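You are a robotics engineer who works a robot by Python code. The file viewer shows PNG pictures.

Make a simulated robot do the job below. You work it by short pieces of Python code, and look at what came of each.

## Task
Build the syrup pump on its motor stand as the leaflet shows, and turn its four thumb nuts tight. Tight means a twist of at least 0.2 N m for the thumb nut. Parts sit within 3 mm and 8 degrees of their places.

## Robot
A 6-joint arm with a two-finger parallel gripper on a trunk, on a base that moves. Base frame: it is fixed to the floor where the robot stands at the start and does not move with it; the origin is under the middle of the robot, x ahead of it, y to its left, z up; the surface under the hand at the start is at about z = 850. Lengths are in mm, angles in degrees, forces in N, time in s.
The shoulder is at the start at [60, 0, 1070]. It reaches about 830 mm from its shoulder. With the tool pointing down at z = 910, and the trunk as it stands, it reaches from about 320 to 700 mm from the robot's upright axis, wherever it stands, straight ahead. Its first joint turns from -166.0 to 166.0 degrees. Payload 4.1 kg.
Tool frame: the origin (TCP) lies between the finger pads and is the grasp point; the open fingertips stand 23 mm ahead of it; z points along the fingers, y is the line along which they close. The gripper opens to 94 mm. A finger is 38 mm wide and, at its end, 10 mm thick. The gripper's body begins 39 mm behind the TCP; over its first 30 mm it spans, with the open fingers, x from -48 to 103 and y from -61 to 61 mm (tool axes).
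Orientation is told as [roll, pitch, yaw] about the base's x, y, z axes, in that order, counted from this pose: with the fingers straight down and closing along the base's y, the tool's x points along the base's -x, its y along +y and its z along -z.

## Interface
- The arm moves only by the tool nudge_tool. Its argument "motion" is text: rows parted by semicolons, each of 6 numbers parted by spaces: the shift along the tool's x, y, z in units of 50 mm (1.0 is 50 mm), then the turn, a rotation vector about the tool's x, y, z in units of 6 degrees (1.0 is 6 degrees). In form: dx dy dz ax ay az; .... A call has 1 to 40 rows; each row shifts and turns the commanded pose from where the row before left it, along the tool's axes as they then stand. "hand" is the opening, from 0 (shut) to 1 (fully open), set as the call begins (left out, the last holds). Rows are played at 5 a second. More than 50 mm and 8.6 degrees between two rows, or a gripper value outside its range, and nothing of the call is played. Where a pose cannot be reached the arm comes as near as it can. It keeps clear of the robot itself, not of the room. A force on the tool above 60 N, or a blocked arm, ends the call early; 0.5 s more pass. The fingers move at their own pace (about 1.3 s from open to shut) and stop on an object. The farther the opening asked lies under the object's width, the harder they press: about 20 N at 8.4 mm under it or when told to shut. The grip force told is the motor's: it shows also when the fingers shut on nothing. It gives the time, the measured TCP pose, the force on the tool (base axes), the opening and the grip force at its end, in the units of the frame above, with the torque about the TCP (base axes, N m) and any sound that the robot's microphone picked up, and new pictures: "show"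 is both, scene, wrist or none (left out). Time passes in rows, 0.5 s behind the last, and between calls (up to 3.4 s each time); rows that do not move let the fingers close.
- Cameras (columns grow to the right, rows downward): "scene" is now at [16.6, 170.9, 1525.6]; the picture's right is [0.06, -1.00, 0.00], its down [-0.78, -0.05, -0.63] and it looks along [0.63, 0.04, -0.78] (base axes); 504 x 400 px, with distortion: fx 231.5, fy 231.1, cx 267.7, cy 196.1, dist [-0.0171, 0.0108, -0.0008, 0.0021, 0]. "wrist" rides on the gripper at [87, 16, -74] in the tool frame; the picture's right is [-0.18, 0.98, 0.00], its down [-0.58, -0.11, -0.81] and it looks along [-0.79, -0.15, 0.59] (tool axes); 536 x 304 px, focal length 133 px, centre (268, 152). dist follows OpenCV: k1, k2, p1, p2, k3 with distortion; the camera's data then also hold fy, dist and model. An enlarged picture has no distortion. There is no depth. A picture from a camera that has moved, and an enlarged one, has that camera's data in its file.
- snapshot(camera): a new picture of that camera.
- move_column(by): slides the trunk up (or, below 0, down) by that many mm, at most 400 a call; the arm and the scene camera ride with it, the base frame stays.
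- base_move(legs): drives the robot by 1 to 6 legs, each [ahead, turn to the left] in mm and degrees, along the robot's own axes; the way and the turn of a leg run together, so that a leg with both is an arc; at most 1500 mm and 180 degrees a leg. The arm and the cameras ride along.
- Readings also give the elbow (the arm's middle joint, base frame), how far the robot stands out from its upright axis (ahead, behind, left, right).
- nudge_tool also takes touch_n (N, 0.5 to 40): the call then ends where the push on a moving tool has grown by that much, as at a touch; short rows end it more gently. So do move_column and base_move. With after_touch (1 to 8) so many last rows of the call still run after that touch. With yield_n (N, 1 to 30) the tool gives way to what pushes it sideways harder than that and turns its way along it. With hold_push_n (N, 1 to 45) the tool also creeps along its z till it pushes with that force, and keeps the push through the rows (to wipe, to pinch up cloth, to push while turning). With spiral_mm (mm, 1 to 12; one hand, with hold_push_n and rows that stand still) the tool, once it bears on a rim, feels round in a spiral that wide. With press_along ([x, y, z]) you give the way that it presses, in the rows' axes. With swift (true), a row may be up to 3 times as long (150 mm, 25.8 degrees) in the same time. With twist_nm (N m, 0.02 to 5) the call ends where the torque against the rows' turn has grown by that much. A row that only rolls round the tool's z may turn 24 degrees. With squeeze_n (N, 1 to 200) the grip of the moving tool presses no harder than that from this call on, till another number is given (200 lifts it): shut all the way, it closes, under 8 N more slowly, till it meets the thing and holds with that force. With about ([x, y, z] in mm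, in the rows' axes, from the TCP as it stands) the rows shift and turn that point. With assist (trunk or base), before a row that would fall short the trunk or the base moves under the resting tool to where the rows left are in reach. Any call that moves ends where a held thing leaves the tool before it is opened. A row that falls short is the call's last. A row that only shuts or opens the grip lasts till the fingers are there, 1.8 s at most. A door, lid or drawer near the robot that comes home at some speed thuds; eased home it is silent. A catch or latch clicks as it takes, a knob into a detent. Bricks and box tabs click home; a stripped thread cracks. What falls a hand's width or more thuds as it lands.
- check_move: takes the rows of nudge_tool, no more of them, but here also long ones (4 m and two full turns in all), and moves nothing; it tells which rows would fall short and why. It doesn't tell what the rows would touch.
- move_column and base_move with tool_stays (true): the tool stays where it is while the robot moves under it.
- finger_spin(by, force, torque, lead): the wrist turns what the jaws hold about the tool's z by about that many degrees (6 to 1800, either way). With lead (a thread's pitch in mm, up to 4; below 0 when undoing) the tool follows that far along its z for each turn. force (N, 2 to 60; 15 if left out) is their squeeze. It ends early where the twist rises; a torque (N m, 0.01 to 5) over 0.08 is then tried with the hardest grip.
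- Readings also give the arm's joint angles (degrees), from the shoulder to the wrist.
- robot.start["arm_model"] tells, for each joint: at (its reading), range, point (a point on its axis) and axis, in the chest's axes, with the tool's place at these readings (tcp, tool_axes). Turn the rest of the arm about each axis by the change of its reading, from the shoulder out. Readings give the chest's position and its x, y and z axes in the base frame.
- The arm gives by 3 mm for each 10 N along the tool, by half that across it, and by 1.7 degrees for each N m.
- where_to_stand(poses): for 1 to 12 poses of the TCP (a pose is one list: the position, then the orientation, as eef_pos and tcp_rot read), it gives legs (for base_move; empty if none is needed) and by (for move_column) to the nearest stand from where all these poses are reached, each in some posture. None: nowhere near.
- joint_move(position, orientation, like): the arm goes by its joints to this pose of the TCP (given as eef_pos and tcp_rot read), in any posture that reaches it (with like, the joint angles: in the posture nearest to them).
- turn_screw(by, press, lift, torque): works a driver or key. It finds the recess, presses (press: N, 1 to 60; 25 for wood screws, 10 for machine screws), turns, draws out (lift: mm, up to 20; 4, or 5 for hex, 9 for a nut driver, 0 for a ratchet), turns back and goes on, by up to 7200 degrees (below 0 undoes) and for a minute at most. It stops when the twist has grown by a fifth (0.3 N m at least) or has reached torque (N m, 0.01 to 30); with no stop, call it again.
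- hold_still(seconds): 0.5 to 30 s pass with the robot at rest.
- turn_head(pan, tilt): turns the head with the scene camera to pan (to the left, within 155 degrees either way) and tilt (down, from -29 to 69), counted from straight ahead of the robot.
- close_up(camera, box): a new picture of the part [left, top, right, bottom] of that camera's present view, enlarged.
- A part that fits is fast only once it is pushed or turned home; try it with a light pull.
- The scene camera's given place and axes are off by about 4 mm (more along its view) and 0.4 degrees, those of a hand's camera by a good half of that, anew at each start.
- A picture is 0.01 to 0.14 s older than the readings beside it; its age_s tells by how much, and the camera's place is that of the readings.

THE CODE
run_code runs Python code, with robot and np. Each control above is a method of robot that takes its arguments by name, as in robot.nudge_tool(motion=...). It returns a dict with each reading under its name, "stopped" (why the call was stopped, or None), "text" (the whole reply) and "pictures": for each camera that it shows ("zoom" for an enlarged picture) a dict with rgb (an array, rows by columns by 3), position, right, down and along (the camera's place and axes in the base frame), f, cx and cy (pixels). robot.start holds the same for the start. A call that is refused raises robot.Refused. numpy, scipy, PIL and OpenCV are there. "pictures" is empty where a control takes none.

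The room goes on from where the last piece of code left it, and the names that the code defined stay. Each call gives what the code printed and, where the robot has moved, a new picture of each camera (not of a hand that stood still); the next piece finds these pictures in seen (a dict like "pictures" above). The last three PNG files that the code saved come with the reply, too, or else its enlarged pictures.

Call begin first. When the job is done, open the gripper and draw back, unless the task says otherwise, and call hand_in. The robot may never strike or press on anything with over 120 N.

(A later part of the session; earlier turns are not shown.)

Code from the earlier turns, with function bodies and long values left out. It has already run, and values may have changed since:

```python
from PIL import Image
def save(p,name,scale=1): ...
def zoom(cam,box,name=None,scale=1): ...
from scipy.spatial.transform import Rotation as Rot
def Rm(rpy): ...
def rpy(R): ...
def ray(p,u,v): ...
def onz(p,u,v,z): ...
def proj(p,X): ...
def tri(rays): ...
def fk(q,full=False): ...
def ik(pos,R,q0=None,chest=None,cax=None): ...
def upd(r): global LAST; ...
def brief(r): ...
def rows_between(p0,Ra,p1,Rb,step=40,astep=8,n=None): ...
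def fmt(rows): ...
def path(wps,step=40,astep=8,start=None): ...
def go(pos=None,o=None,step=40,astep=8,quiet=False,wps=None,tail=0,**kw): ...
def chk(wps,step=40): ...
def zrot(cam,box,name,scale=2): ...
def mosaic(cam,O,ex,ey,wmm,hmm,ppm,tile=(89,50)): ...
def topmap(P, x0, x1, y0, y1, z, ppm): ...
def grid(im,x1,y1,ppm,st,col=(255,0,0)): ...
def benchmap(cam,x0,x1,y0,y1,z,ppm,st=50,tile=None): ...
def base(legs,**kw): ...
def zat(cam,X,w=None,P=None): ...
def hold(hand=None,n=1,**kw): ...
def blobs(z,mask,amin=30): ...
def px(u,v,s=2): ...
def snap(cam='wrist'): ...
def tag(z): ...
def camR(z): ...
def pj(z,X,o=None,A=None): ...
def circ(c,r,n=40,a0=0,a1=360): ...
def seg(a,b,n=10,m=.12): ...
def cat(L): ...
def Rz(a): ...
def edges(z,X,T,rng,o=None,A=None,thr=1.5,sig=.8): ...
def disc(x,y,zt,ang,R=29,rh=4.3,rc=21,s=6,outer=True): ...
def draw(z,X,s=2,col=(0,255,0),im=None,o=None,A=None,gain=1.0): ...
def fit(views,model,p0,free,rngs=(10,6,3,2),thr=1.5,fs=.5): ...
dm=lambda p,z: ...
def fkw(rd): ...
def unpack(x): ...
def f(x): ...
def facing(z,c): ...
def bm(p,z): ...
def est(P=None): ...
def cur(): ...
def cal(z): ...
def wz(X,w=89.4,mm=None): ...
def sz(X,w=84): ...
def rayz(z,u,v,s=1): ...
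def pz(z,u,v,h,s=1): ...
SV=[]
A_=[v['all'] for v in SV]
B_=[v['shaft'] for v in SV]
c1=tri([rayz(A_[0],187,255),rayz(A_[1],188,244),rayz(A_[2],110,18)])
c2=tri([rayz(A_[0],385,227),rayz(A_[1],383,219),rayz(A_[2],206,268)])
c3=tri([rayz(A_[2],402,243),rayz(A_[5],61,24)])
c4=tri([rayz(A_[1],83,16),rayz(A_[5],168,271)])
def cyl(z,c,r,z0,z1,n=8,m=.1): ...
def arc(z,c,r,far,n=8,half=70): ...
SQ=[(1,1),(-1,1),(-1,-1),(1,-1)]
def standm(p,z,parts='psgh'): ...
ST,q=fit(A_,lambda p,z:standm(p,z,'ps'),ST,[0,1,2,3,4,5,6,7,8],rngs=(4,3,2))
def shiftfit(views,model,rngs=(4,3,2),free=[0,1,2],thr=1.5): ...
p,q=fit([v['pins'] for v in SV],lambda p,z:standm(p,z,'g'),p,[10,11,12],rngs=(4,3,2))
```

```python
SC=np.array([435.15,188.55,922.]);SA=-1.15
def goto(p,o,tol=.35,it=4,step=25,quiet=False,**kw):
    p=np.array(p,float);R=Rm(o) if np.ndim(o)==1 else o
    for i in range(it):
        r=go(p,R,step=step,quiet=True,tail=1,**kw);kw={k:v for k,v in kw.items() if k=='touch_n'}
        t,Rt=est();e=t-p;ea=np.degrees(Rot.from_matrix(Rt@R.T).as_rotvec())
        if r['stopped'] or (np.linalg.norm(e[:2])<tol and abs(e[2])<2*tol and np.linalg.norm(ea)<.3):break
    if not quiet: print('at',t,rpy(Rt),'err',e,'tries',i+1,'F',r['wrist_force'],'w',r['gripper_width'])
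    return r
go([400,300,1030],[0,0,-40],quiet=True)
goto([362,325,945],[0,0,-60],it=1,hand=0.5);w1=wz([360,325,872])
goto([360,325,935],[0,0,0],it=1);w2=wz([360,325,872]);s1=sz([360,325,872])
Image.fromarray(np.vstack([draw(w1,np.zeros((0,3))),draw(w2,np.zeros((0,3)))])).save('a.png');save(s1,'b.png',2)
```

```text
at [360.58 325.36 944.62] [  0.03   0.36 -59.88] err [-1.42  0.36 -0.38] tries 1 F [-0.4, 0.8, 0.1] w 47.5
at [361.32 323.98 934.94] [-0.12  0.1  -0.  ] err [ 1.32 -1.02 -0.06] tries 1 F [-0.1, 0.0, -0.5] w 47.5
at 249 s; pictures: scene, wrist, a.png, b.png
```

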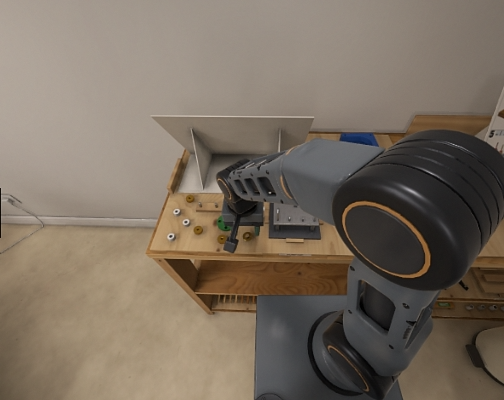

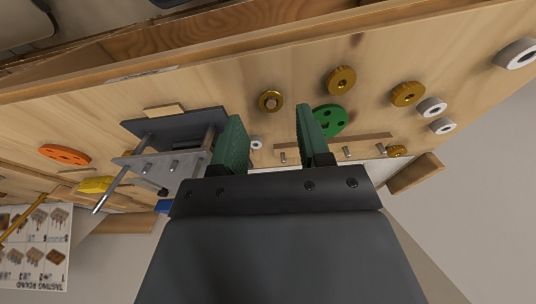

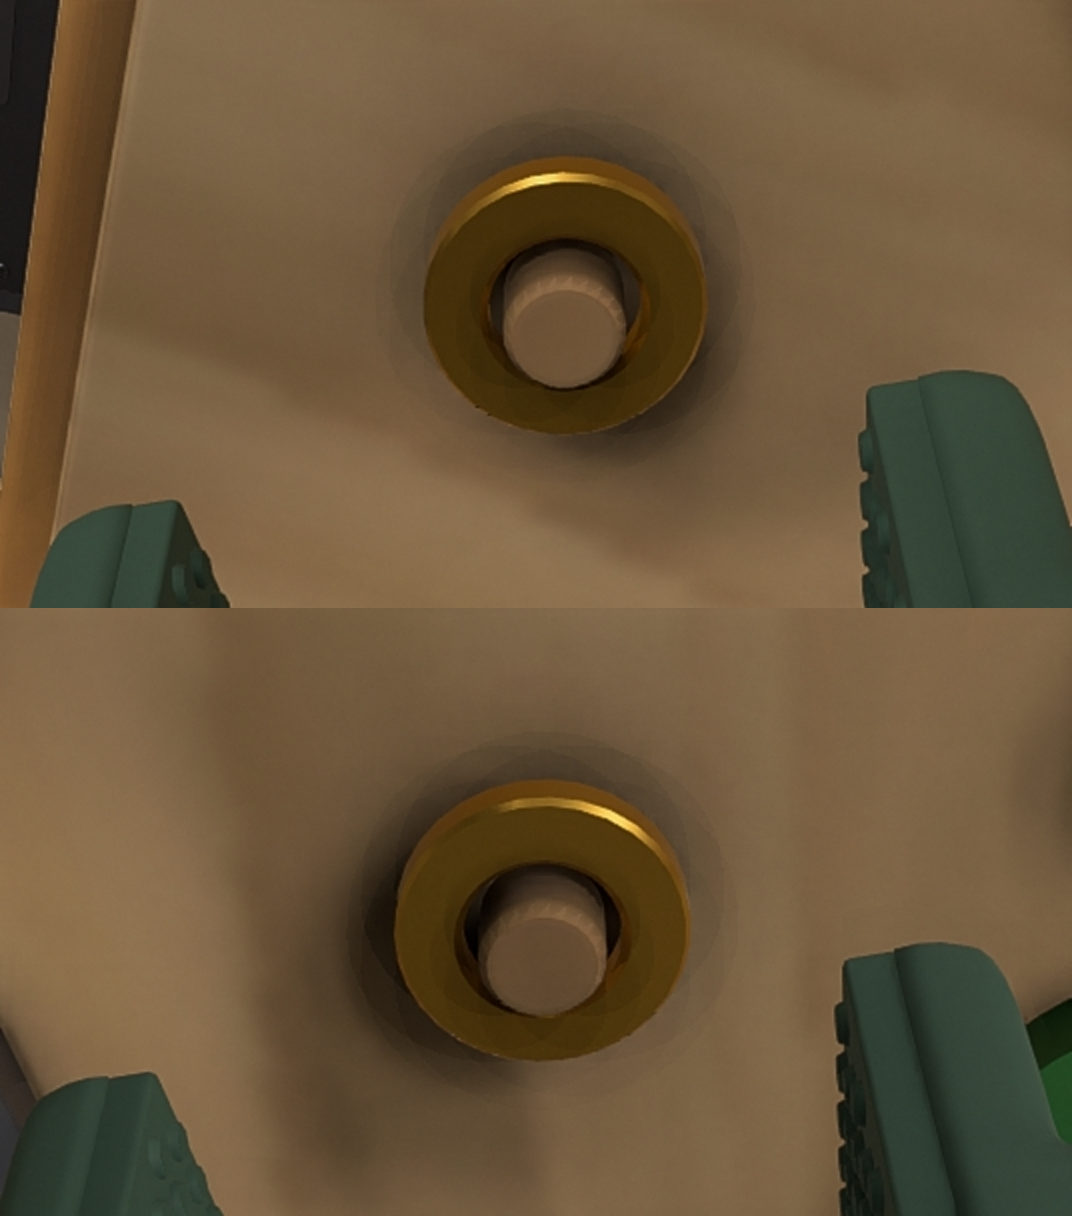

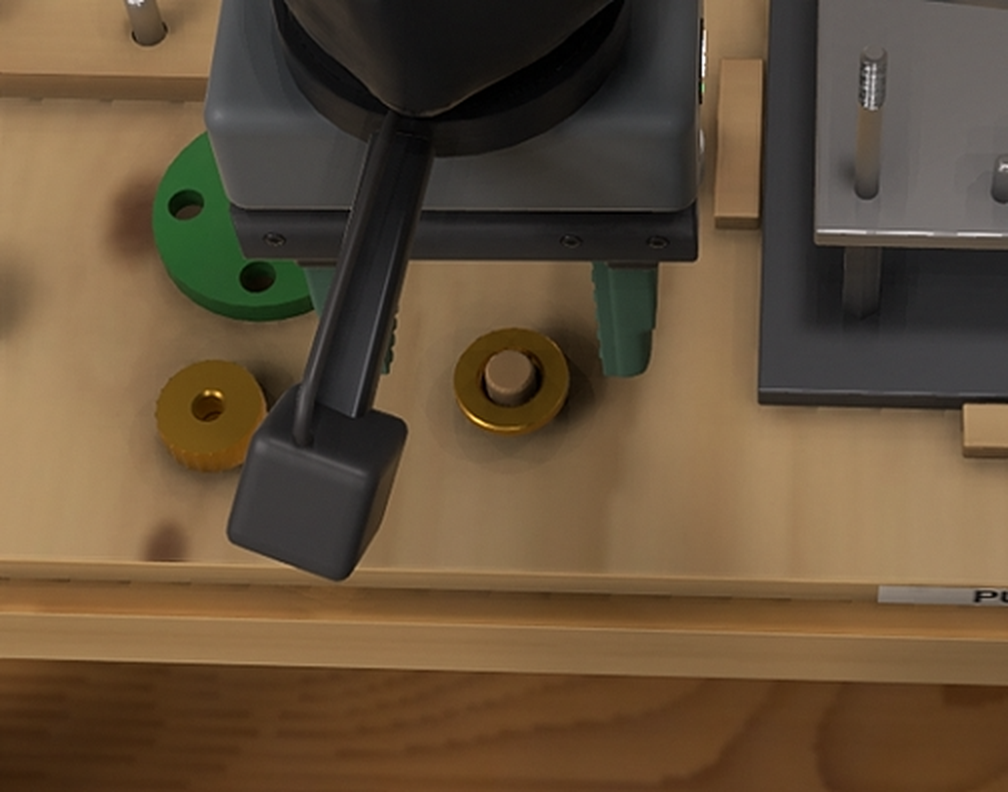

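```python
c0=tri([rayz(w1,565,309,2),rayz(w2,542,934-608,2)]);print(c0)
def ringm(p,z):
    x,y,zt,R,r,zb=p
    return cat([arc(z,[x,y,zt],R,True,30,85),arc(z,[x,y,zt],r,False,20,100),arc(z,[x,y,zb],R,False,20,60)])
p,q=fit([w1,w2],ringm,[*c0[0],14,8,c0[0][2]-3],[0,1,2,3,4,5],rngs=(6,4,2));print(p,q);WP=p
Image.fromarray(np.vstack([draw(w1,ringm(p,w1)[0]),draw(w2,ringm(p,w2)[0])])).save('a.png')
```

```text
(array([362.23, 325.11, 872.81]), [0.05, 0.05])
[362.27 325.05 873.29  13.96   7.61 870.64] (0.2, 111, 140)
at 249 s; pictures: a.png
```

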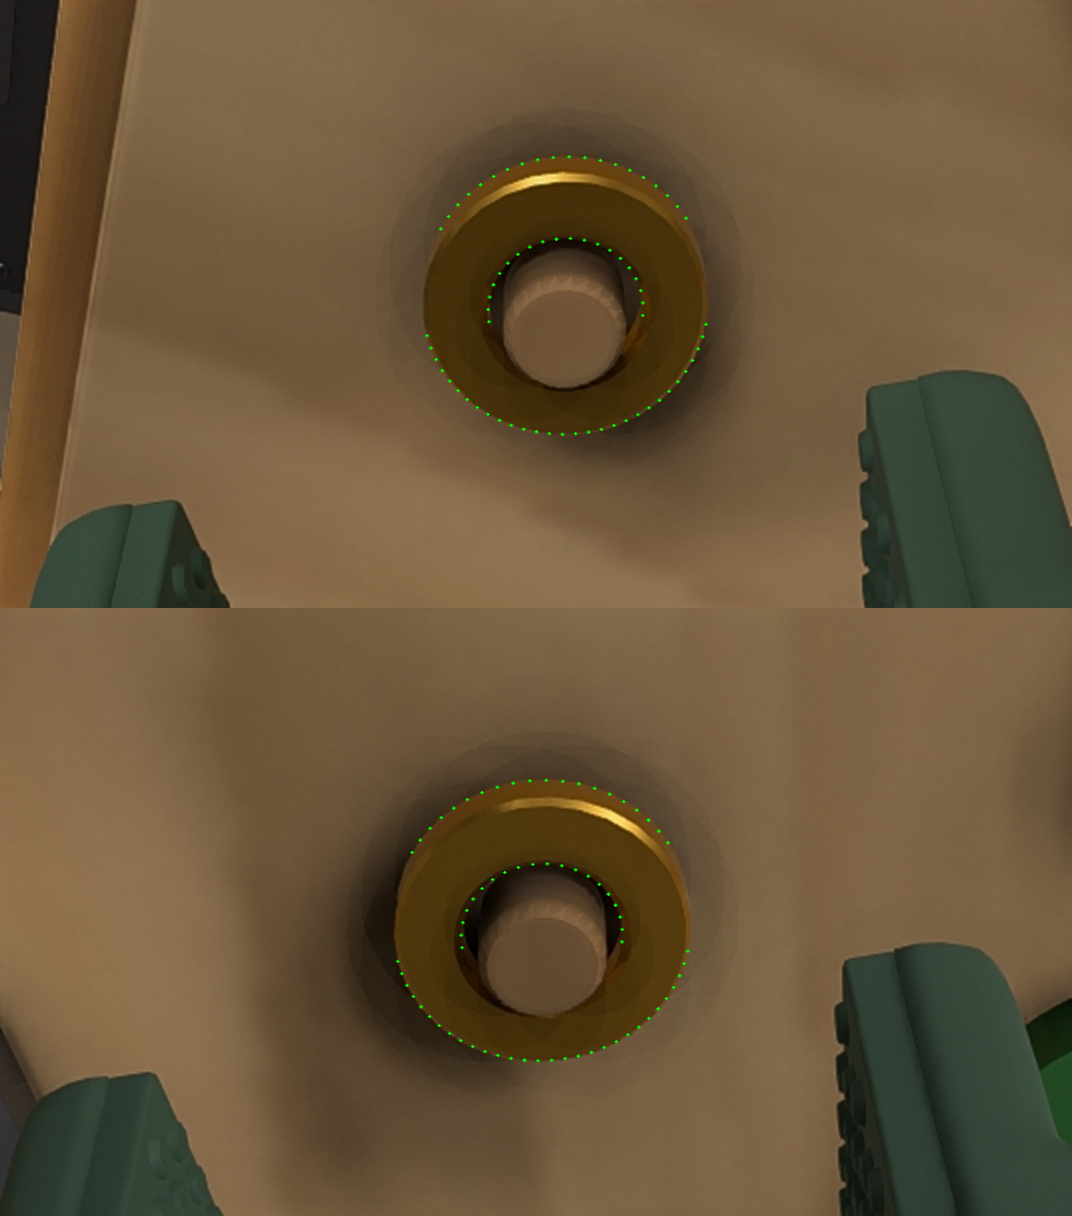

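```python
goto([362.3,325.05,905],[0,0,0],hand=0.42,step=12)
goto([362.3,325.05,891],[0,0,0],step=4,it=2)
t0=est()[0]
r=hold(0,squeeze_n=15,n=2);t1=est()[0];print(t0,t1)
wa=wz([362.3,325,872])
r=go(t1+[0,0,20],None,step=4,touch_n=5)
r=go(t1+[0,0,60],None,step=15)
wb=wz(est()[0]+[0,0,-19])
Image.fromarray(np.vstack([draw(wa,np.zeros((0,3)),gain=1.5),draw(wb,np.zeros((0,3)),gain=1.5)])).save('a.png')
```

```text
at [361.45 325.24 905.02] [ 0.11 -0.15  0.31] err [-0.85  0.19  0.02] tries 4 F [-0.3, 0.6, -0.1] w 39.5
at [362.59 325.72 890.53] [ 0.2  -0.14 -0.33] err [ 0.29  0.67 -0.47] tries 2 F [0.6, -0.2, -0.3] w 39.5
t 254.4 pos [363.9, 324.9, 891.0] rot [0.0, 0.2, 0.2] F [0.7, -0.3, 0.0] M [-0.03, 0.02, 0.01] w 27.0 g 13.2 | stop: None
    mean force: [0.14, 0.03, 0.04] / joints allow a turn about the tool's z of: [130.0, -210.0]
[362.59 325.72 890.53] [362.82 325.23 890.72]
t 255.9 pos [361.8, 325.0, 910.7] rot [0.0, 0.2, 0.2] F [0.1, -0.7, 0.1] M [0.0, -0.02, -0.02] w 27.0 g 13.7 | stop: None
    joints allow a turn about the tool's z of: [130.0, -210.0]
t 256.9 pos [362.4, 324.5, 952.6] rot [0.0, 0.2, 0.2] F [-0.4, 0.0, -0.1] M [0.01, 0.02, 0.02] w 27.0 g 13.0 | stop: None
    joints allow a turn about the tool's z of: [130.0, -210.0]
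at 257 s; pictures: scene, wrist, a.png
```

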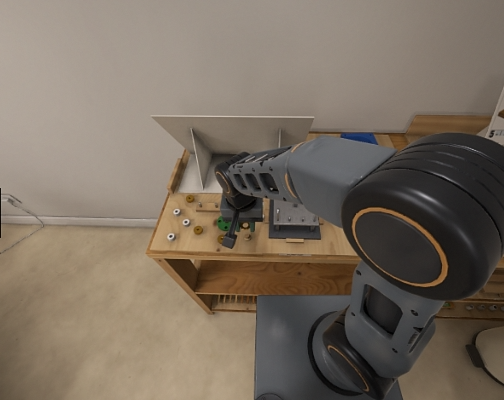

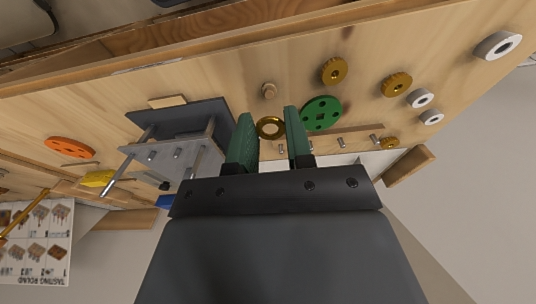

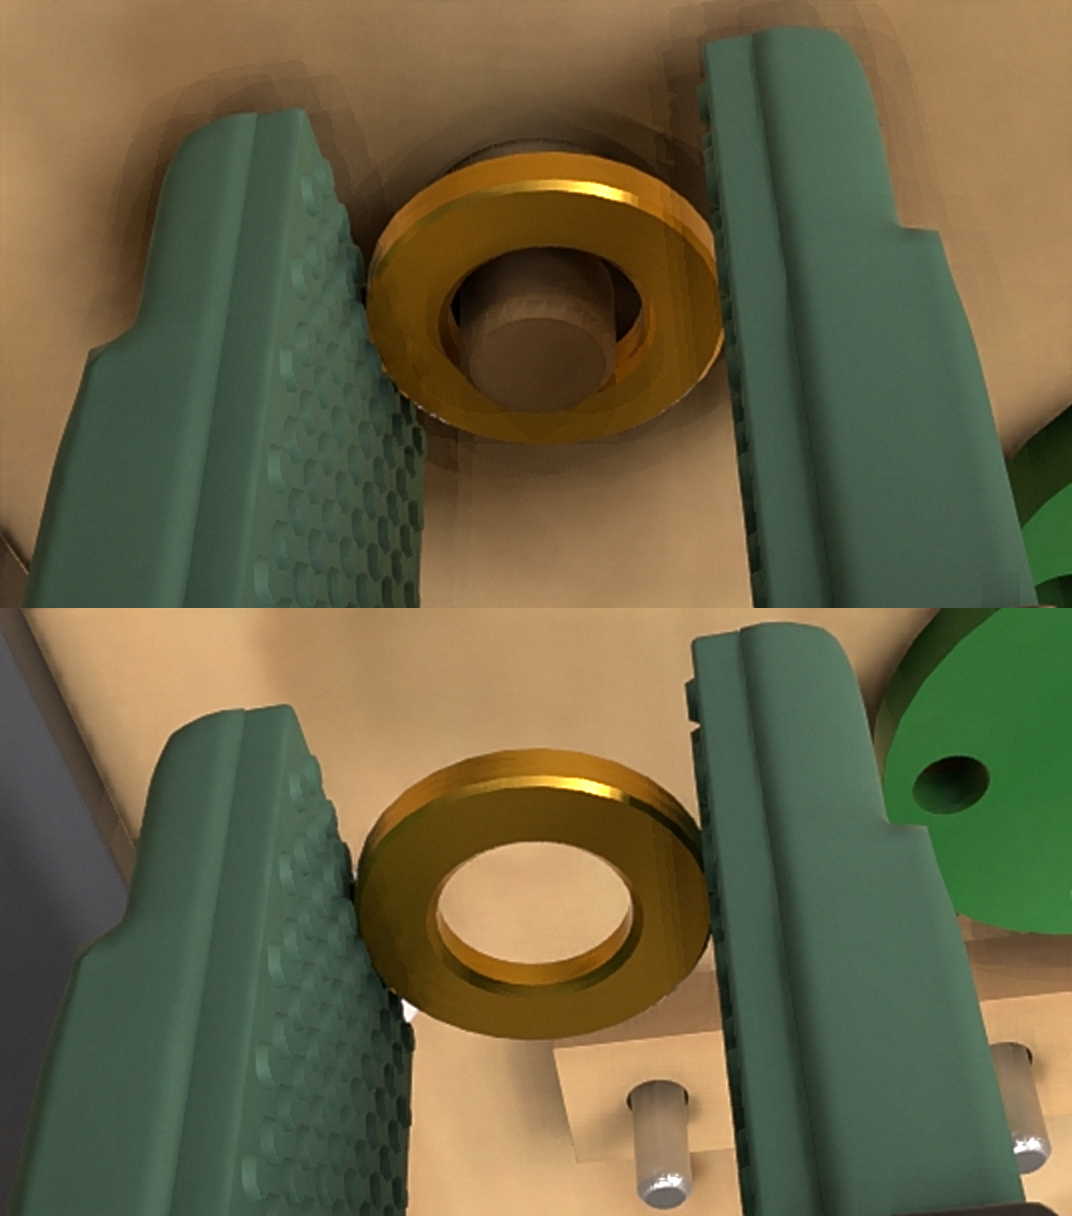

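```python
t=wb['t']
p,q=fit([wb],ringm,[t[0]-.4,t[1],t[2]-17.4,13.96,7.61,t[2]-20.05],[0,1],rngs=(6,4,2));print(p[:3]-t,q)
def ring3(p,z): return ringm([p[0],p[1],p[2],13.96,7.61,p[2]-2.65],z)
p3,q=fit([wb],ring3,p[:3],[0,1,2],rngs=(3,2));print(p3-t,q)
HW=wb['Rt'].T@(p[:3]-t);print('in tool',HW)
def goto(p,o,tol=.45,it=4,step=25,quiet=False,gain=.65,**kw):
    p=np.array(p,float);R=Rm(o) if np.ndim(o)==1 else o
    for i in range(it):
        t,Rt=est();g=1 if i==0 else gain
        dv=Rot.from_matrix(R@Rt.T).as_rotvec()
        if i>0 and np.degrees(np.linalg.norm(dv))<.3: dv*=0
        r=go(t+g*(p-t),Rot.from_rotvec(dv*g).as_matrix()@Rt,step=step,quiet=True,tail=1,**kw);kw={k:v for k,v in kw.items() if k=='touch_n'}
        t,Rt=est();e=t-p;ea=np.degrees(Rot.from_matrix(Rt@R.T).as_rotvec())
        if r['stopped'] or (np.linalg.norm(e[:2])<tol and abs(e[2])<2*tol and np.linalg.norm(ea)<.4):break
    if not quiet: print('at',t,rpy(Rt),'err',e,'tries',i+1,'F',r['wrist_force'],'w',r['gripper_width'])
    return r
def rel(d,step=2,quiet=False,**kw):
    t,R=est();r=go(t+np.array(d,float),R,step=step,quiet=True,**kw)
    if not quiet: print('now',est()[0],rpy(est()[1]),'F',r['wrist_force'],'M',r['moment'],'w',r['gripper_width'],'STOP' if r['stopped'] else '')
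    return r
def locate(parts='ps',w=220):
    t,R=est();z=wz(SC+[0,0,10],w=w)
    d,q=shiftfit([z],lambda z:standm(ST,z,parts));return -d,q,z
go(wps=[([362,325,1025],None),([435,189,1025],[0,0,0])],quiet=True,step=30)
R=Rm([0,0,0]);tgt=SC-R@HW;goto([tgt[0],tgt[1],987],R,step=10)
d,q,z=locate();print(d,q);z2=wz(SC+[0,0,42])
Image.fromarray(np.vstack([draw(z,standm(ST,z)[0]),draw(z2,standm(ST,z2)[0],gain=1.4)])).save('a.png')
```

```text
[ -0.35   0.14 -17.4 ] (0.3, 45, 70)
[ -0.86   0.19 -16.75] (0.25, 52, 70)
in tool [ 0.3   0.13 17.4 ]
at [436.27 188.33 986.83] [0.18 0.23 0.14] err [ 0.81 -0.09 -0.17] tries 4 F [0.9, -0.2, -0.4] w 27.0
[ 0.1  -0.22 -0.18] (0.23, 86, 208)
at 262 s; pictures: scene, wrist, a.png
```

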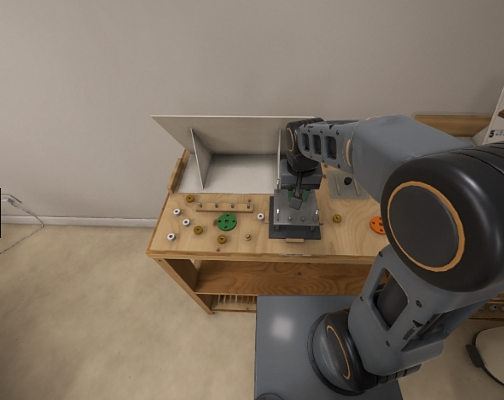

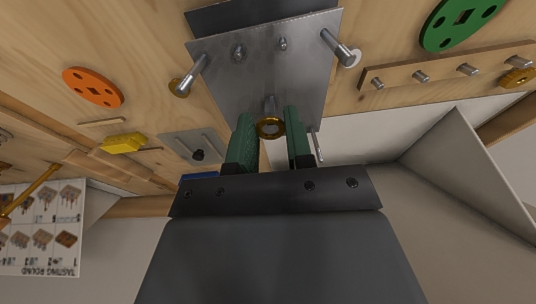

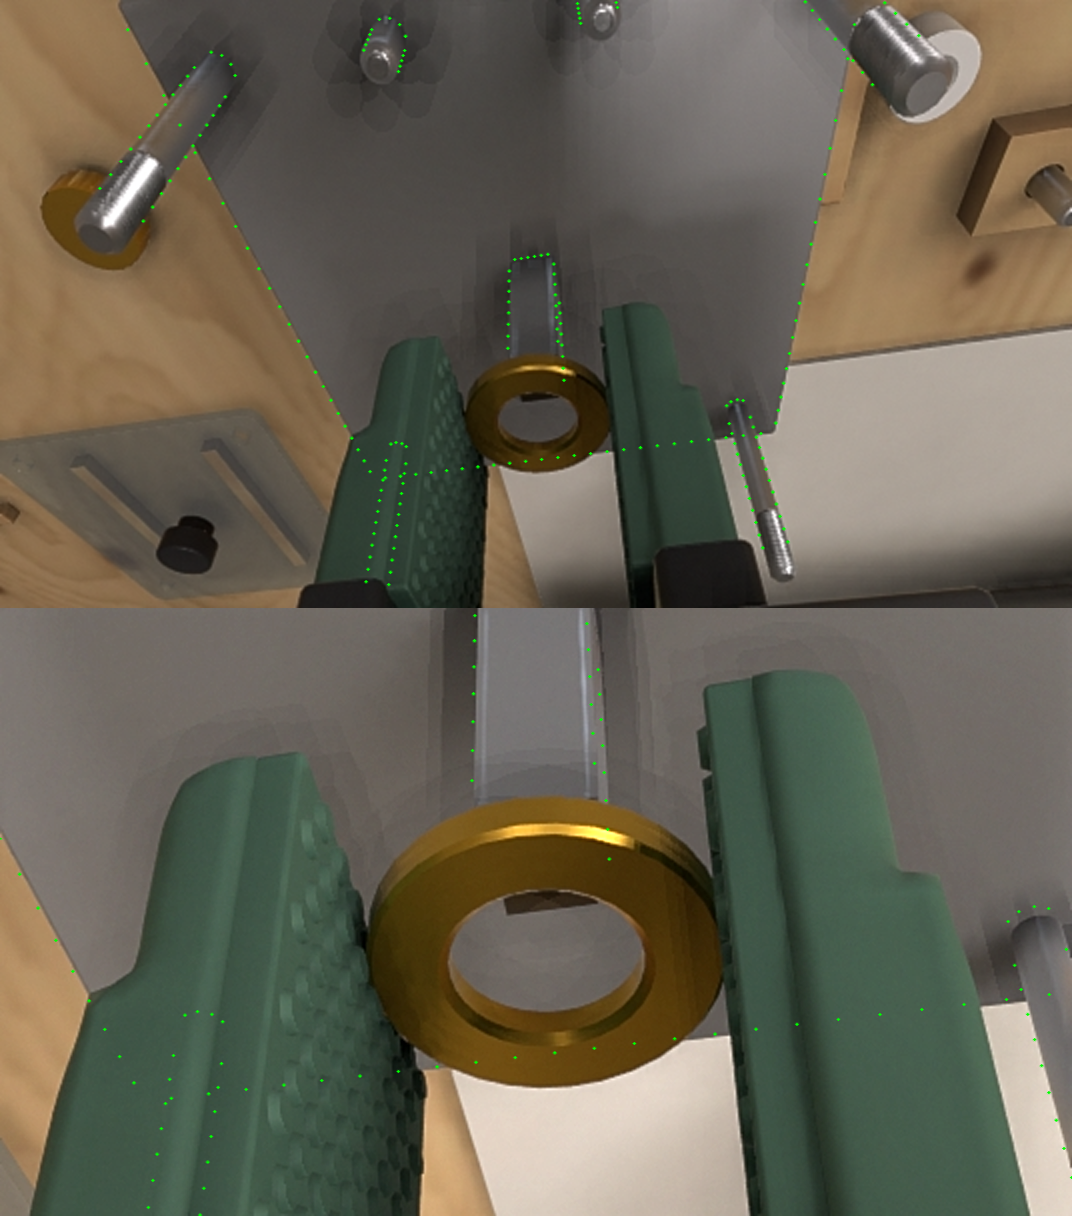

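```python
def descend(xy,zend,chunk=3,touch=4,step=1,gain=.6,R=None,verbose=True):
    while True:
        t,Rt=est();dz=max(zend-t[2],-chunk);e=np.array(xy[:2])-t[:2]
        Rn=Rt
        if R is not None:
            dv=Rot.from_matrix(R@Rt.T).as_rotvec()
            if np.degrees(np.linalg.norm(dv))>.3: Rn=Rot.from_rotvec(dv*.6).as_matrix()@Rt
        r=go(t+np.r_[gain*e,dz],Rn,step=step,quiet=True,touch_n=touch) if False else upd(robot.nudge_tool(motion=fmt(path([(t+np.r_[gain*e,dz],Rn)],step)),touch_n=touch))
        t,Rt=est()
        if verbose: print('z %.1f'%t[2],'exy',t[:2]-np.array(xy[:2]),'F',r['wrist_force'],'M',r['moment'],'w',r['gripper_width'],('STOP '+r['stopped'][:60]) if r['stopped'] else '',r.get('sound',''))
        if r['stopped'] or t[2]<zend+.6: return r
r=descend(tgt,972,chunk=3)
z2=wz(est()[0]+[0,0,-19]);Image.fromarray(draw(z2,np.zeros((0,3)),gain=1.4)).save('a.png')
```

```text
z 983.1 exy [-0.38 -0.82] F [-0.5, 1.2, 1.1] M [0.04, -0.02, -0.02] w 27.0  
z 980.4 exy [-0.34 -0.66] F [-0.2, -0.2, -0.2] M [-0.02, -0.02, 0.0] w 27.0  
z 977.1 exy [0.59 0.12] F [0.4, -1.4, 0.5] M [-0.03, 0.01, -0.07] w 27.0  
z 974.5 exy [-0.13  0.16] F [-0.8, 0.7, -0.5] M [-0.02, -0.03, -0.01] w 27.0  
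z 971.1 exy [-0.19  0.19] F [-0.3, 0.4, 0.0] M [0.0, 0.0, -0.03] w 27.0
at 267 s; pictures: scene, wrist, a.png
```

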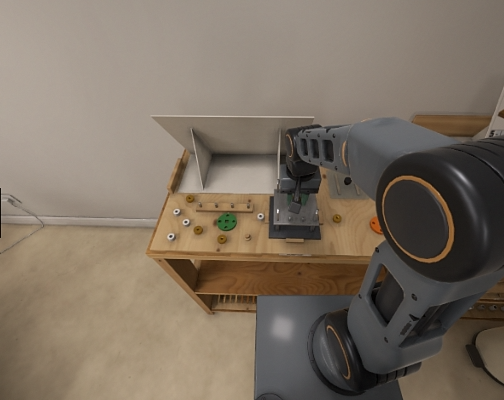

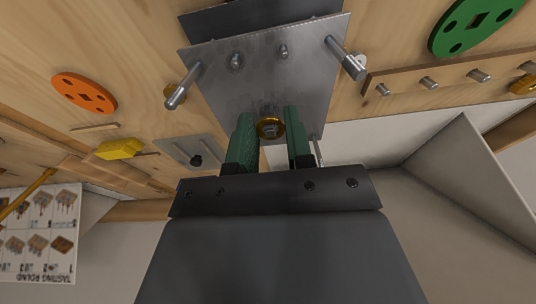

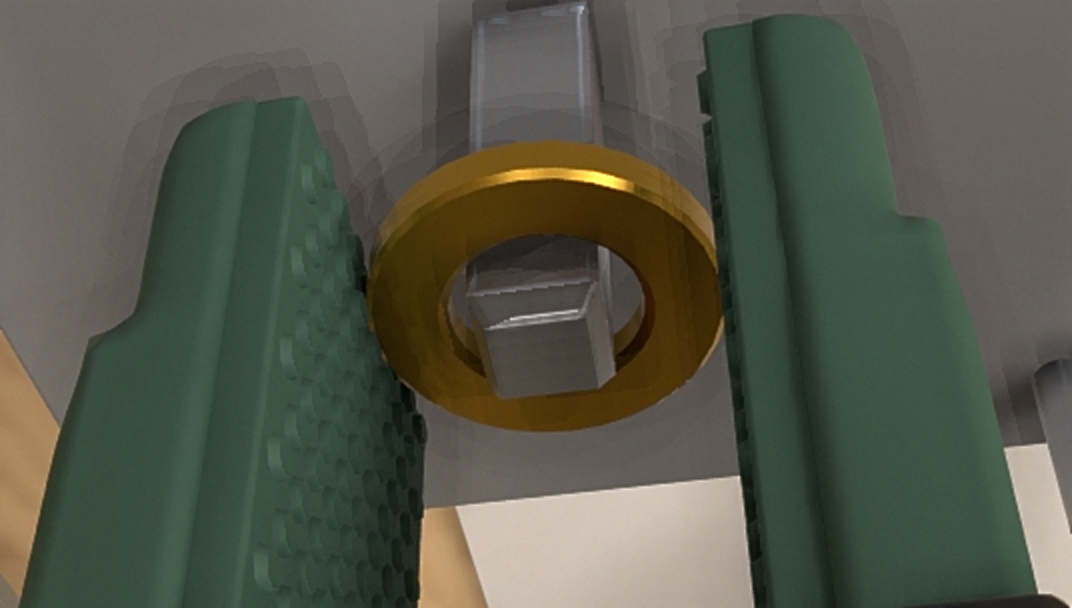

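```python
r=descend(tgt,950,chunk=11,step=1.5)
r=descend(tgt,943,chunk=8,step=.7,touch=3)
r=hold(0.42,n=3)
r=rel([0,0,55],step=10)
z2=wz(SC+[0,0,10]);Image.fromarray(draw(z2,ringm([SC[0],SC[1],925.3,13.96,7.61,922.65],z2)[0],gain=1.4)).save('a.png')
print(fit([z2],ring3,[SC[0],SC[1],925.3],[0,1],rngs=(6,3,2)))
```

```text
z 960.4 exy [-0.25  0.85] F [-0.1, 0.4, -0.5] M [-0.01, 0.01, -0.01] w 27.0  
z 949.7 exy [-0.24 -0.74] F [-0.5, 0.4, -0.4] M [0.01, -0.01, 0.01] w 27.0  
z 946.2 exy [ 0.33 -0.47] F [0.2, -0.7, 0.3] M [-0.01, -0.02, -0.05] w 27.0 STOP stopped in row 8: the force on the tool changed by as much a 
t 274.1 pos [435.6, 187.2, 946.8] rot [0.0, 0.2, -0.4] F [0.9, 0.0, 0.3] M [-0.02, -0.01, -0.04] w 40.0 g 0.0 | stop: None
    mean force: [0.15, -0.15, 0.42] / joints allow a turn about the tool's z of: [150.0, -180.0]
now [ 436.25  187.45 1001.48] [-0.03  0.2  -0.4 ] F [-0.7, -0.1, -0.1] M [-0.01, 0.01, -0.03] w 40.0 
(array([435.8 , 187.87, 925.3 ]), (0.36, 45, 70))
at 276 s; pictures: scene, wrist, a.png
```

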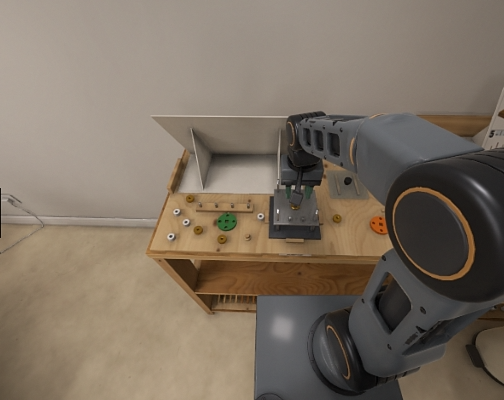

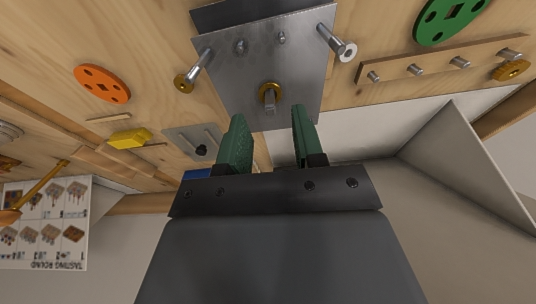

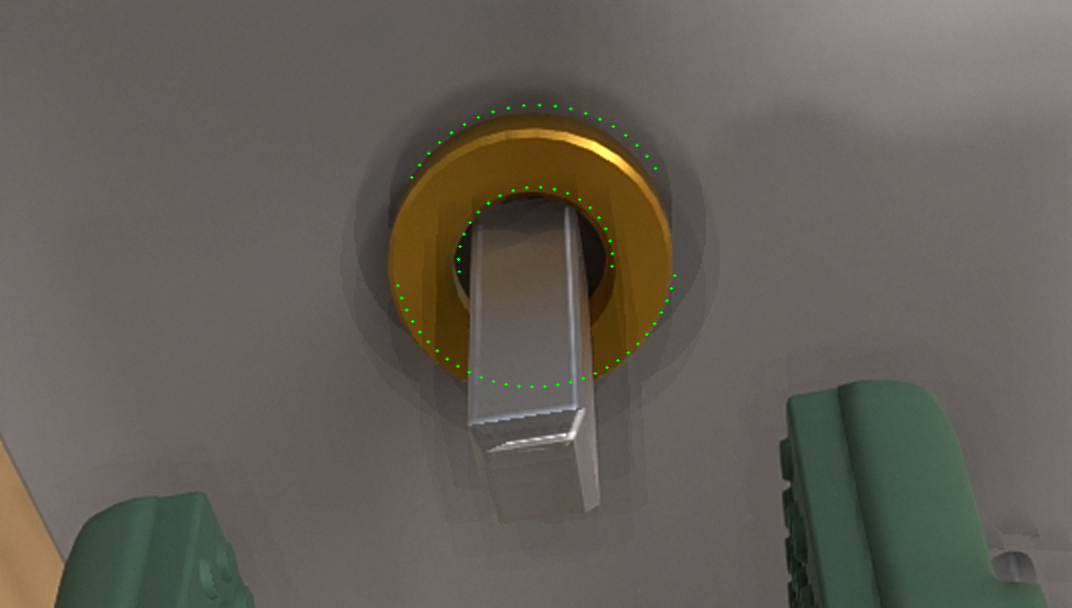

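```python
go(wps=[([435,188,1025],None),([405,-67,1025],[0,0,-13]),([405,-67,930],[0,0,-13])],quiet=True,step=35,hand=0.8)
w1=wz([405,-67,872],mm=110);DO=[29.24,4.29,20.98,5.47]
p,q=fit([w1],dm,[405.2,-67.1,872,-13]+DO,[0,1,3],rngs=(6,3,2));print(p,q)
goto([p[0],p[1],900],[0,0,p[3]],step=12,it=2)
descend(p,887.5,chunk=7,step=2)
r=hold(0,squeeze_n=20,n=2);t1=est()[0];print(t1)
rel([0,0,50],step=10)
wb=wz(est()[0]+[0,0,-16],mm=115);t=wb['t']
p,q=fit([wb],dm,[t[0],t[1],t[2]-(t1[2]-872),-13]+DO,[0,1,2,3],rngs=(8,5,3,2));print(p[:3]-t,p[3],rpy(wb['Rt']),q)
HO=wb['Rt'].T@(p[:3]-t);HOa=p[3]-rpy(wb['Rt'])[2]
Image.fromarray(draw(wb,dm(p,0)[0],gain=1.4)).save('a.png')
```

```text
[405.09 -66.76 872.   -13.04  29.24   4.29  20.98   5.47] (0.19, 155, 172)
at [404.59 -67.14 899.68] [ -0.04  -0.21 -13.14] err [-0.5  -0.38 -0.32] tries 2 F [-0.9, 0.8, -0.4] w 74.9
z 893.3 exy [0.38 0.03] F [0.3, 0.4, -0.8] M [-0.02, 0.03, 0.0] w 74.9  
z 888.0 exy [ 0.25 -0.27] F [-0.4, -0.2, -0.7] M [-0.01, -0.03, -0.02] w 74.9  
t 283.4 pos [406.4, -66.7, 887.8] rot [-0.2, 0.0, -13.2] F [-0.8, 0.4, -0.3] M [-0.01, 0.01, 0.0] w 57.7 g 20.3 | stop: None
    mean force: [-0.35, -0.09, 0.18] / joints allow a turn about the tool's z of: [180.0, -150.0]
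[405.75 -66.74 887.71]
now [405.17 -66.66 937.76] [ -0.19   0.02 -13.14] F [0.5, 0.3, -0.1] M [-0.03, 0.0, -0.01] w 57.7 
[ -0.12   0.09 -15.92] -13.122631050024577 [ -0.19   0.02 -13.14] (0.23, 147, 172)
at 285 s; pictures: scene, wrist, a.png
```

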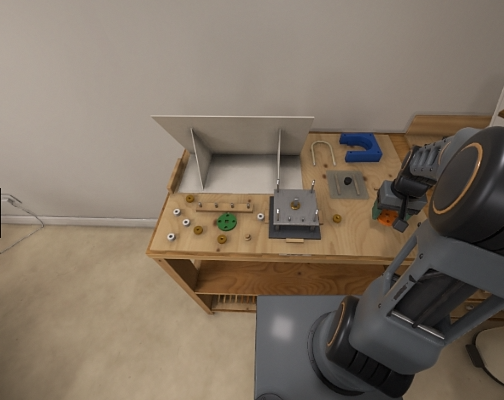

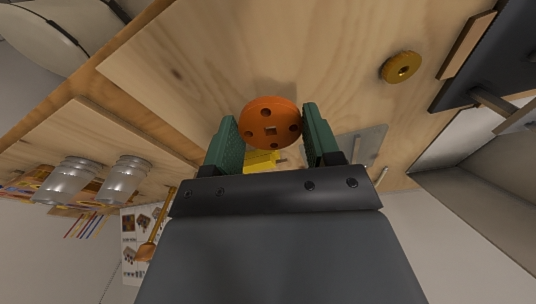

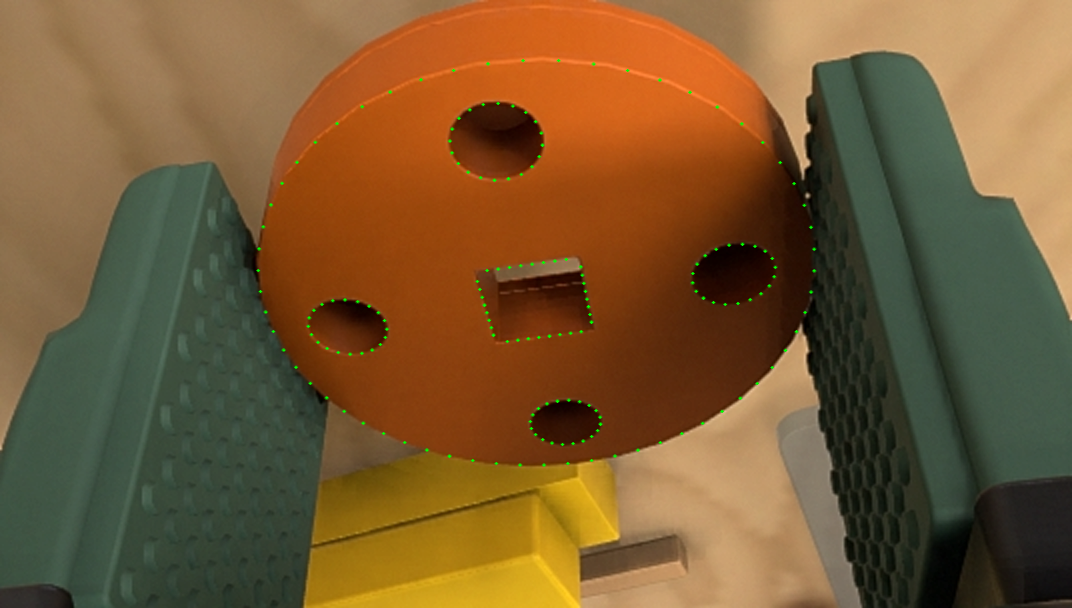

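```python
R=Rm([0,0,-1.0-HOa]);tgt=SC-R@HO
go(wps=[([405,-60,1025],None),([tgt[0],tgt[1],1025],R)],quiet=True,step=30)
goto([tgt[0],tgt[1],994],R,step=10,it=2)
d,q,z=locate();print(d,q)
r=descend(tgt,972,chunk=3,R=R)
z2=wz(est()[0]+[0,0,-19],mm=130);Image.fromarray(draw(z2,np.zeros((0,3)),gain=1.4)).save('a.png')
```

```text
at [436.24 188.35 993.98] [ 0.1  -0.15 -1.1 ] err [ 0.96 -0.09 -0.02] tries 2 F [0.9, -0.4, 0.3] w 57.7
[-0.18  0.27 -0.1 ] (0.29, 85, 208)
z 991.4 exy [-0.64 -0.25] F [0.6, -0.3, -0.2] M [-0.01, -0.04, 0.0] w 57.7  
z 988.3 exy [ 0.34 -0.87] F [0.8, 0.3, -0.9] M [0.01, -0.01, 0.0] w 57.7  
z 985.4 exy [ 0.22 -0.55] F [0.7, -0.2, 0.5] M [0.0, -0.02, 0.03] w 57.7  
z 982.5 exy [ 0.21 -0.39] F [-1.1, 0.3, 0.6] M [0.01, -0.02, -0.03] w 57.7  
z 978.3 exy [-0.11  0.06] F [0.5, 1.2, -0.7] M [-0.01, 0.01, 0.03] w 57.7  
z 976.0 exy [-0.34  0.37] F [1.3, -1.0, -0.5] M [-0.01, 0.0, -0.01] w 57.7  
z 972.3 exy [-0.45  0.51] F [0.2, -0.6, 0.8] M [0.01, -0.01, 0.0] w 57.7
at 297 s; pictures: scene, wrist, a.png
```

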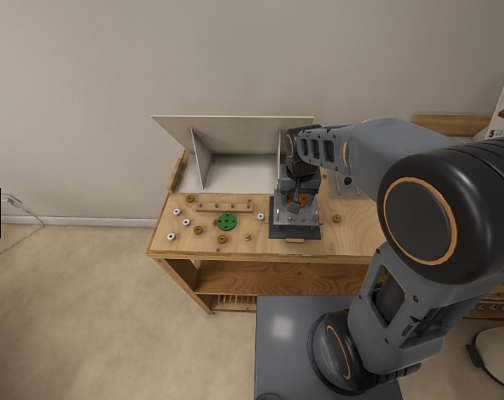

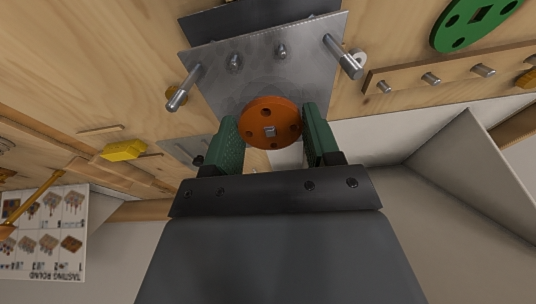

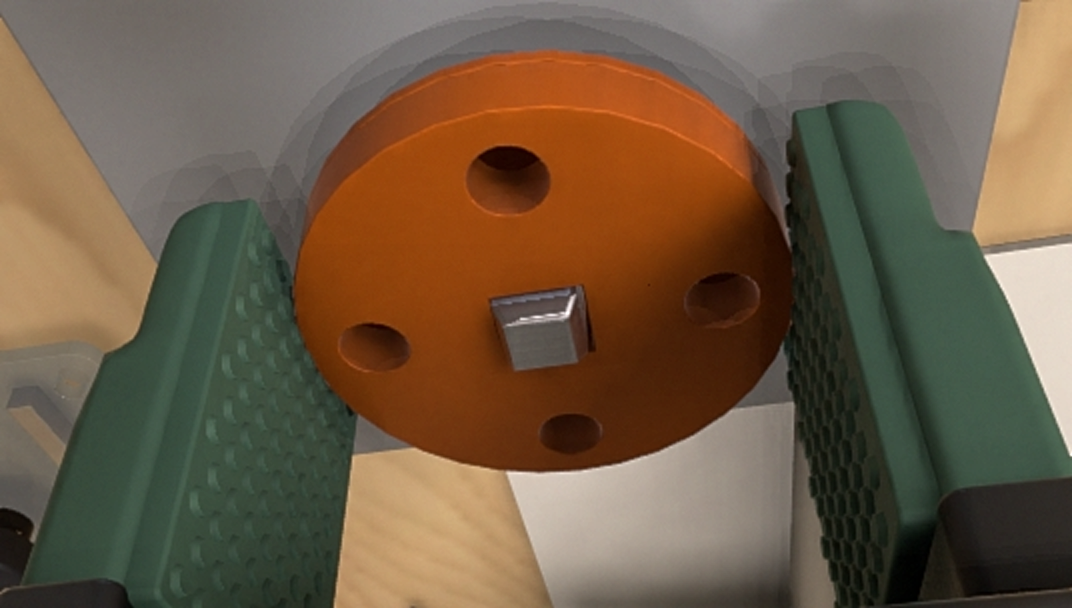

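```python
r=descend(tgt,957,chunk=8,step=1.5)
r=descend(tgt,949,chunk=8,step=.7,touch=3)
r=hold(0.72,n=3)
r=rel([0,0,55],step=10)
z2=wz(SC+[0,0,14],mm=110)
p,q=fit([z2],dm,[SC[0],SC[1],936,-1]+DO,[0,1,2,3],rngs=(6,3,2));print(p,q);OD=p.copy()
Image.fromarray(draw(z2,dm(p,0)[0],gain=1.4)).save('a.png')
```

```text
z 964.5 exy [ 0.05 -0.66] F [-0.5, -0.7, -0.5] M [0.02, 0.01, 0.01] w 57.7  
z 956.4 exy [-1.1  -0.06] F [0.3, 0.4, -1.2] M [0.0, 0.01, 0.04] w 57.7  
z 952.5 exy [ 0.09 -0.17] F [-0.3, 0.1, 0.4] M [-0.01, 0.02, 0.0] w 57.7 STOP stopped in row 10: the force on the tool changed by as much  
t 304.1 pos [434.7, 187.6, 951.8] rot [0.1, 0.4, -1.1] F [0.0, 0.4, -0.1] M [-0.01, 0.0, -0.03] w 67.9 g 0.1 | stop: None
    mean force: [0.08, -0.38, -0.01] / joints allow a turn about the tool's z of: [150.0, -180.0]
now [ 435.15  189.   1008.37] [ 0.06  0.27 -1.17] F [-0.1, 0.1, -0.9] M [-0.01, -0.02, 0.02] w 67.9 
[435.16 188.95 937.35  -1.05  29.24   4.29  20.98   5.47] (0.29, 123, 172)
at 306 s; pictures: scene, wrist, a.png
```

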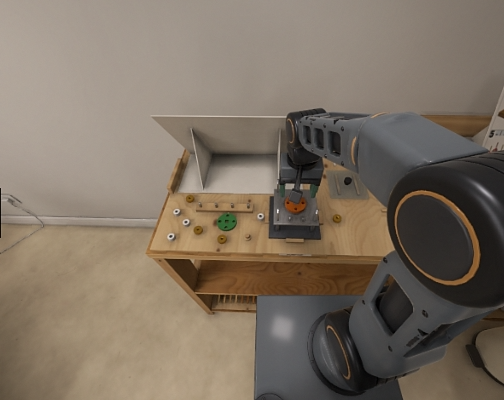

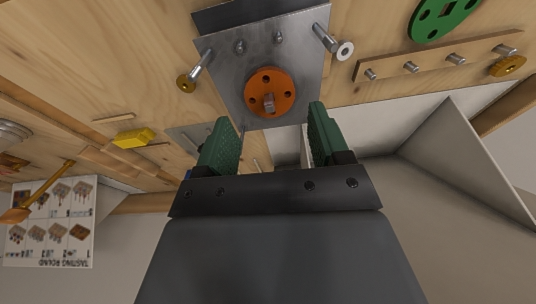

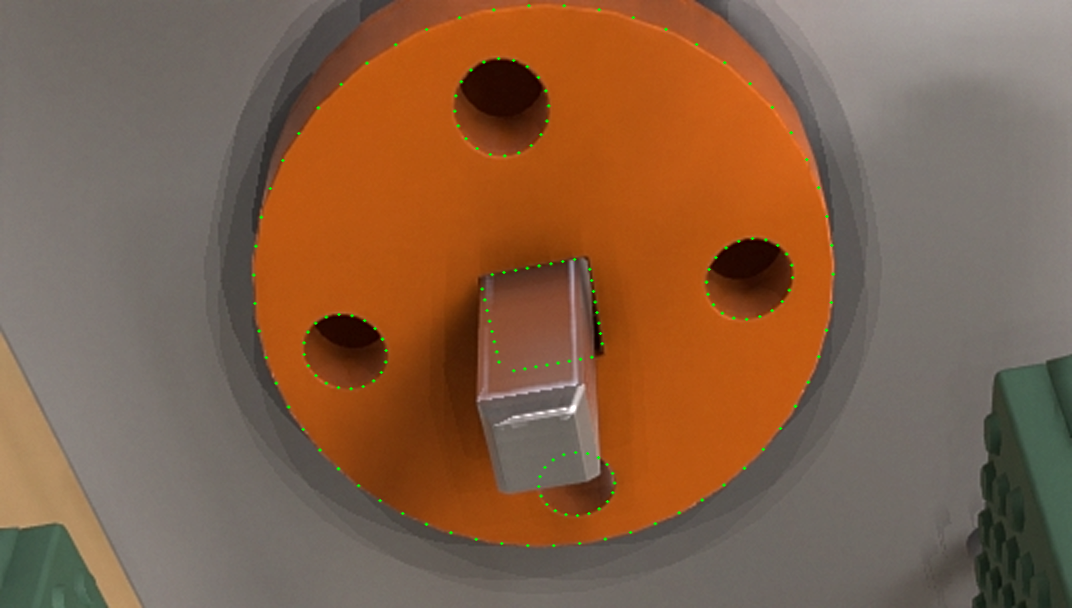

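```python
d,q,z=locate();print('cam corr',d,q,'disc',OD[:3]+d)
go(wps=[([435,188,1025],None),([455,340,1020],[0,0,0]),([462,345,950],[0,0,0])],quiet=True,step=30,hand=0.35)
hold()
pa=[wz([468,y,880]) for y in (330,380)]
go([460,400,960],[0,0,-60],quiet=True,tail=1)
pb=[wz([468,y,880]) for y in (330,380,430,480)]
go([462,450,950],[0,0,0],quiet=True,tail=1)
pa+=[wz([468,y,880]) for y in (430,480)]
Image.fromarray(np.vstack([np.hstack([a['rgb'],b['rgb']]) for a,b in zip(pa,pb)])).save('a.png')
```

```text
cam corr [ 0.23  0.18 -0.45] (0.18, 117, 208) disc [435.39 189.13 936.9 ]
t 308.4 pos [460.4, 345.1, 949.8] rot [0.1, -0.2, 0.3] F [-0.1, 0.2, 0.0] M [-0.03, -0.02, 0.02] w 32.9 g 0.1 | stop: None
    mean force: [-0.11, 0.23, -0.12] / joints allow a turn about the tool's z of: [130.0, -200.0]
at 313 s; pictures: scene, wrist, a.png
```

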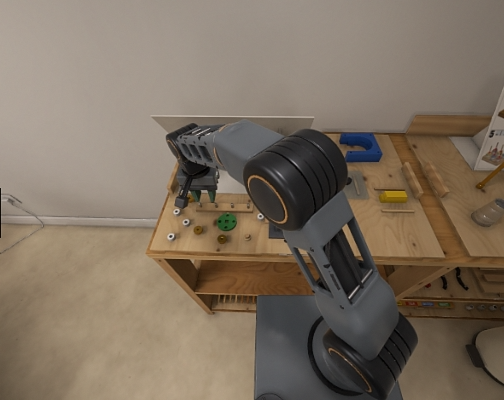

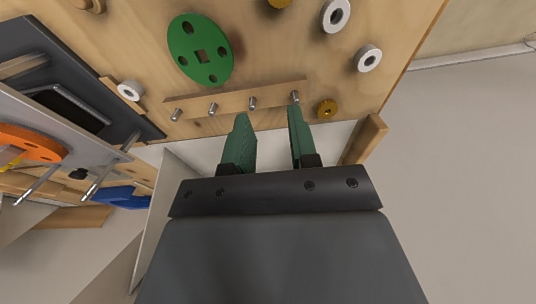

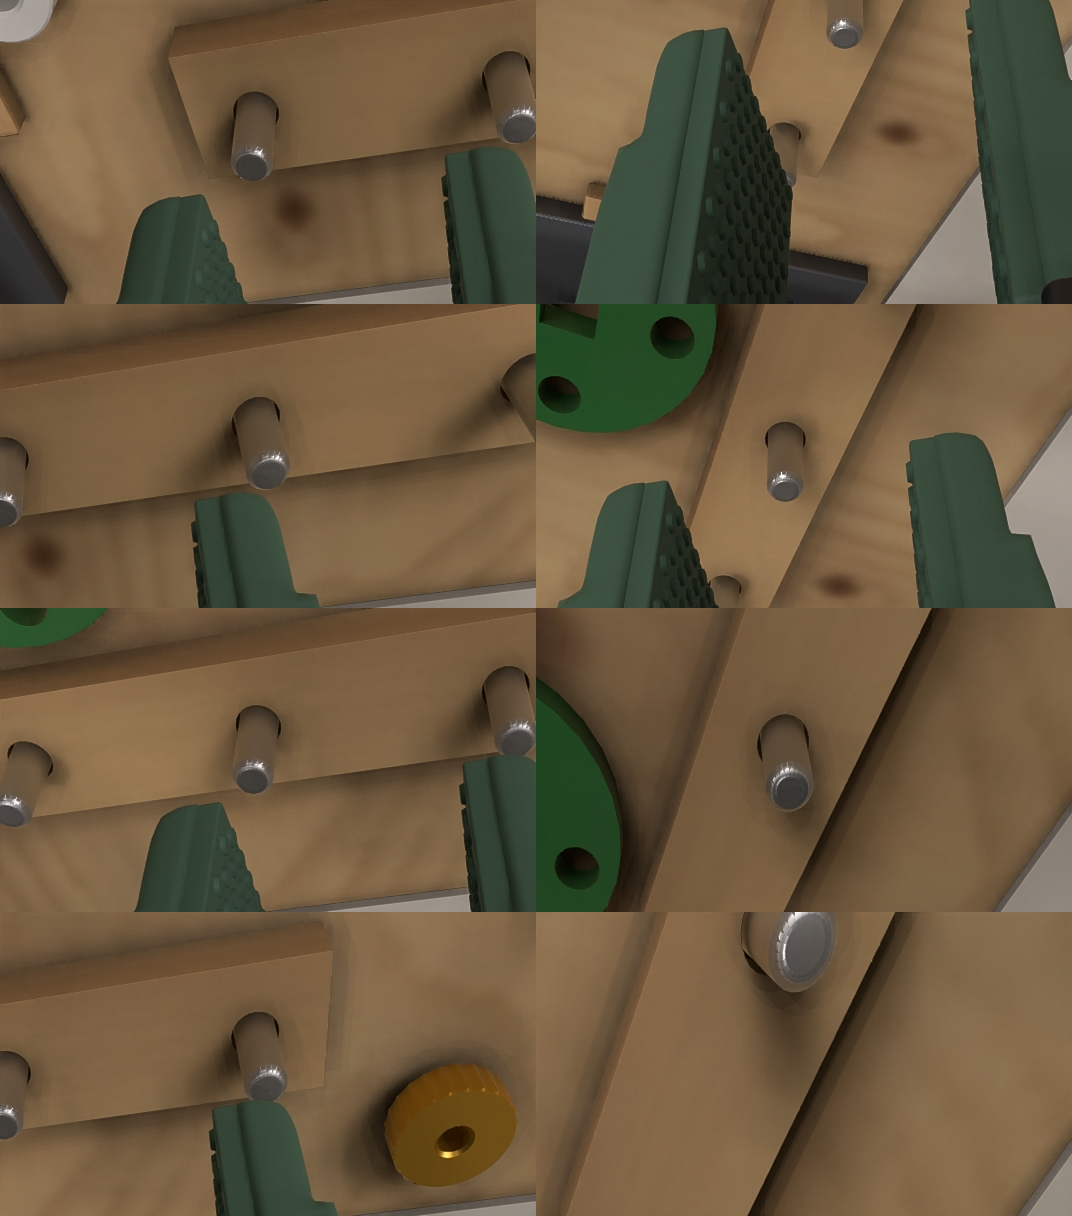

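```python
T2=tri([rayz(pa[1],268,473-304),rayz(pb[1],786-536,489-304)]);T3=tri([rayz(pa[2],254,779-608),rayz(pb[2],790-536,791-608)]);T4=tri([rayz(pa[3],265,1086-912),rayz(pb[3],806-536,947-912)])
print(T2,T3,T4);zt=np.mean([T2[0][2],T3[0][2],T4[0][2]]);T1=pz(pa[0],251,166,zt);print(T1)
PINS=np.array([T1,T2[0],T3[0],T4[0]])
def pinm(p,z):
    x,y,zt,r,zr,rh=p
    return cat([cyl(z,[x,y],r,zr+3,zt-2,10),arc(z,[x,y,zr],rh,False,12,80),circ([x,y,zt],r-1.3,12)])
out=[]
for i in (1,2):
    p,q=fit([pa[i],pb[i]],pinm,[*PINS[i],4,875,4.4],[0,1,2,3,4,5],rngs=(5,3,2));print(p,q);out.append(np.hstack([draw(z,pinm(p,z)[0],3)[150:700,550:1100] for z in (pa[i],pb[i])]))
Image.fromarray(np.vstack(out)).save('a.png')
```

```text
(array([464.21, 378.11, 890.79]), [0.17, 0.17]) (array([464.97, 428.14, 891.18]), [0.05, 0.05]) (array([466.59, 478.07, 889.83]), [0.29, 0.29])
[463.42 327.7  890.6 ]
[463.87 378.04 891.59   4.01 873.81   4.67] (0.21, 59, 88)
[465.37 427.54 890.84   4.04 872.7    4.72] (0.16, 57, 88)
at 313 s; pictures: a.png
```

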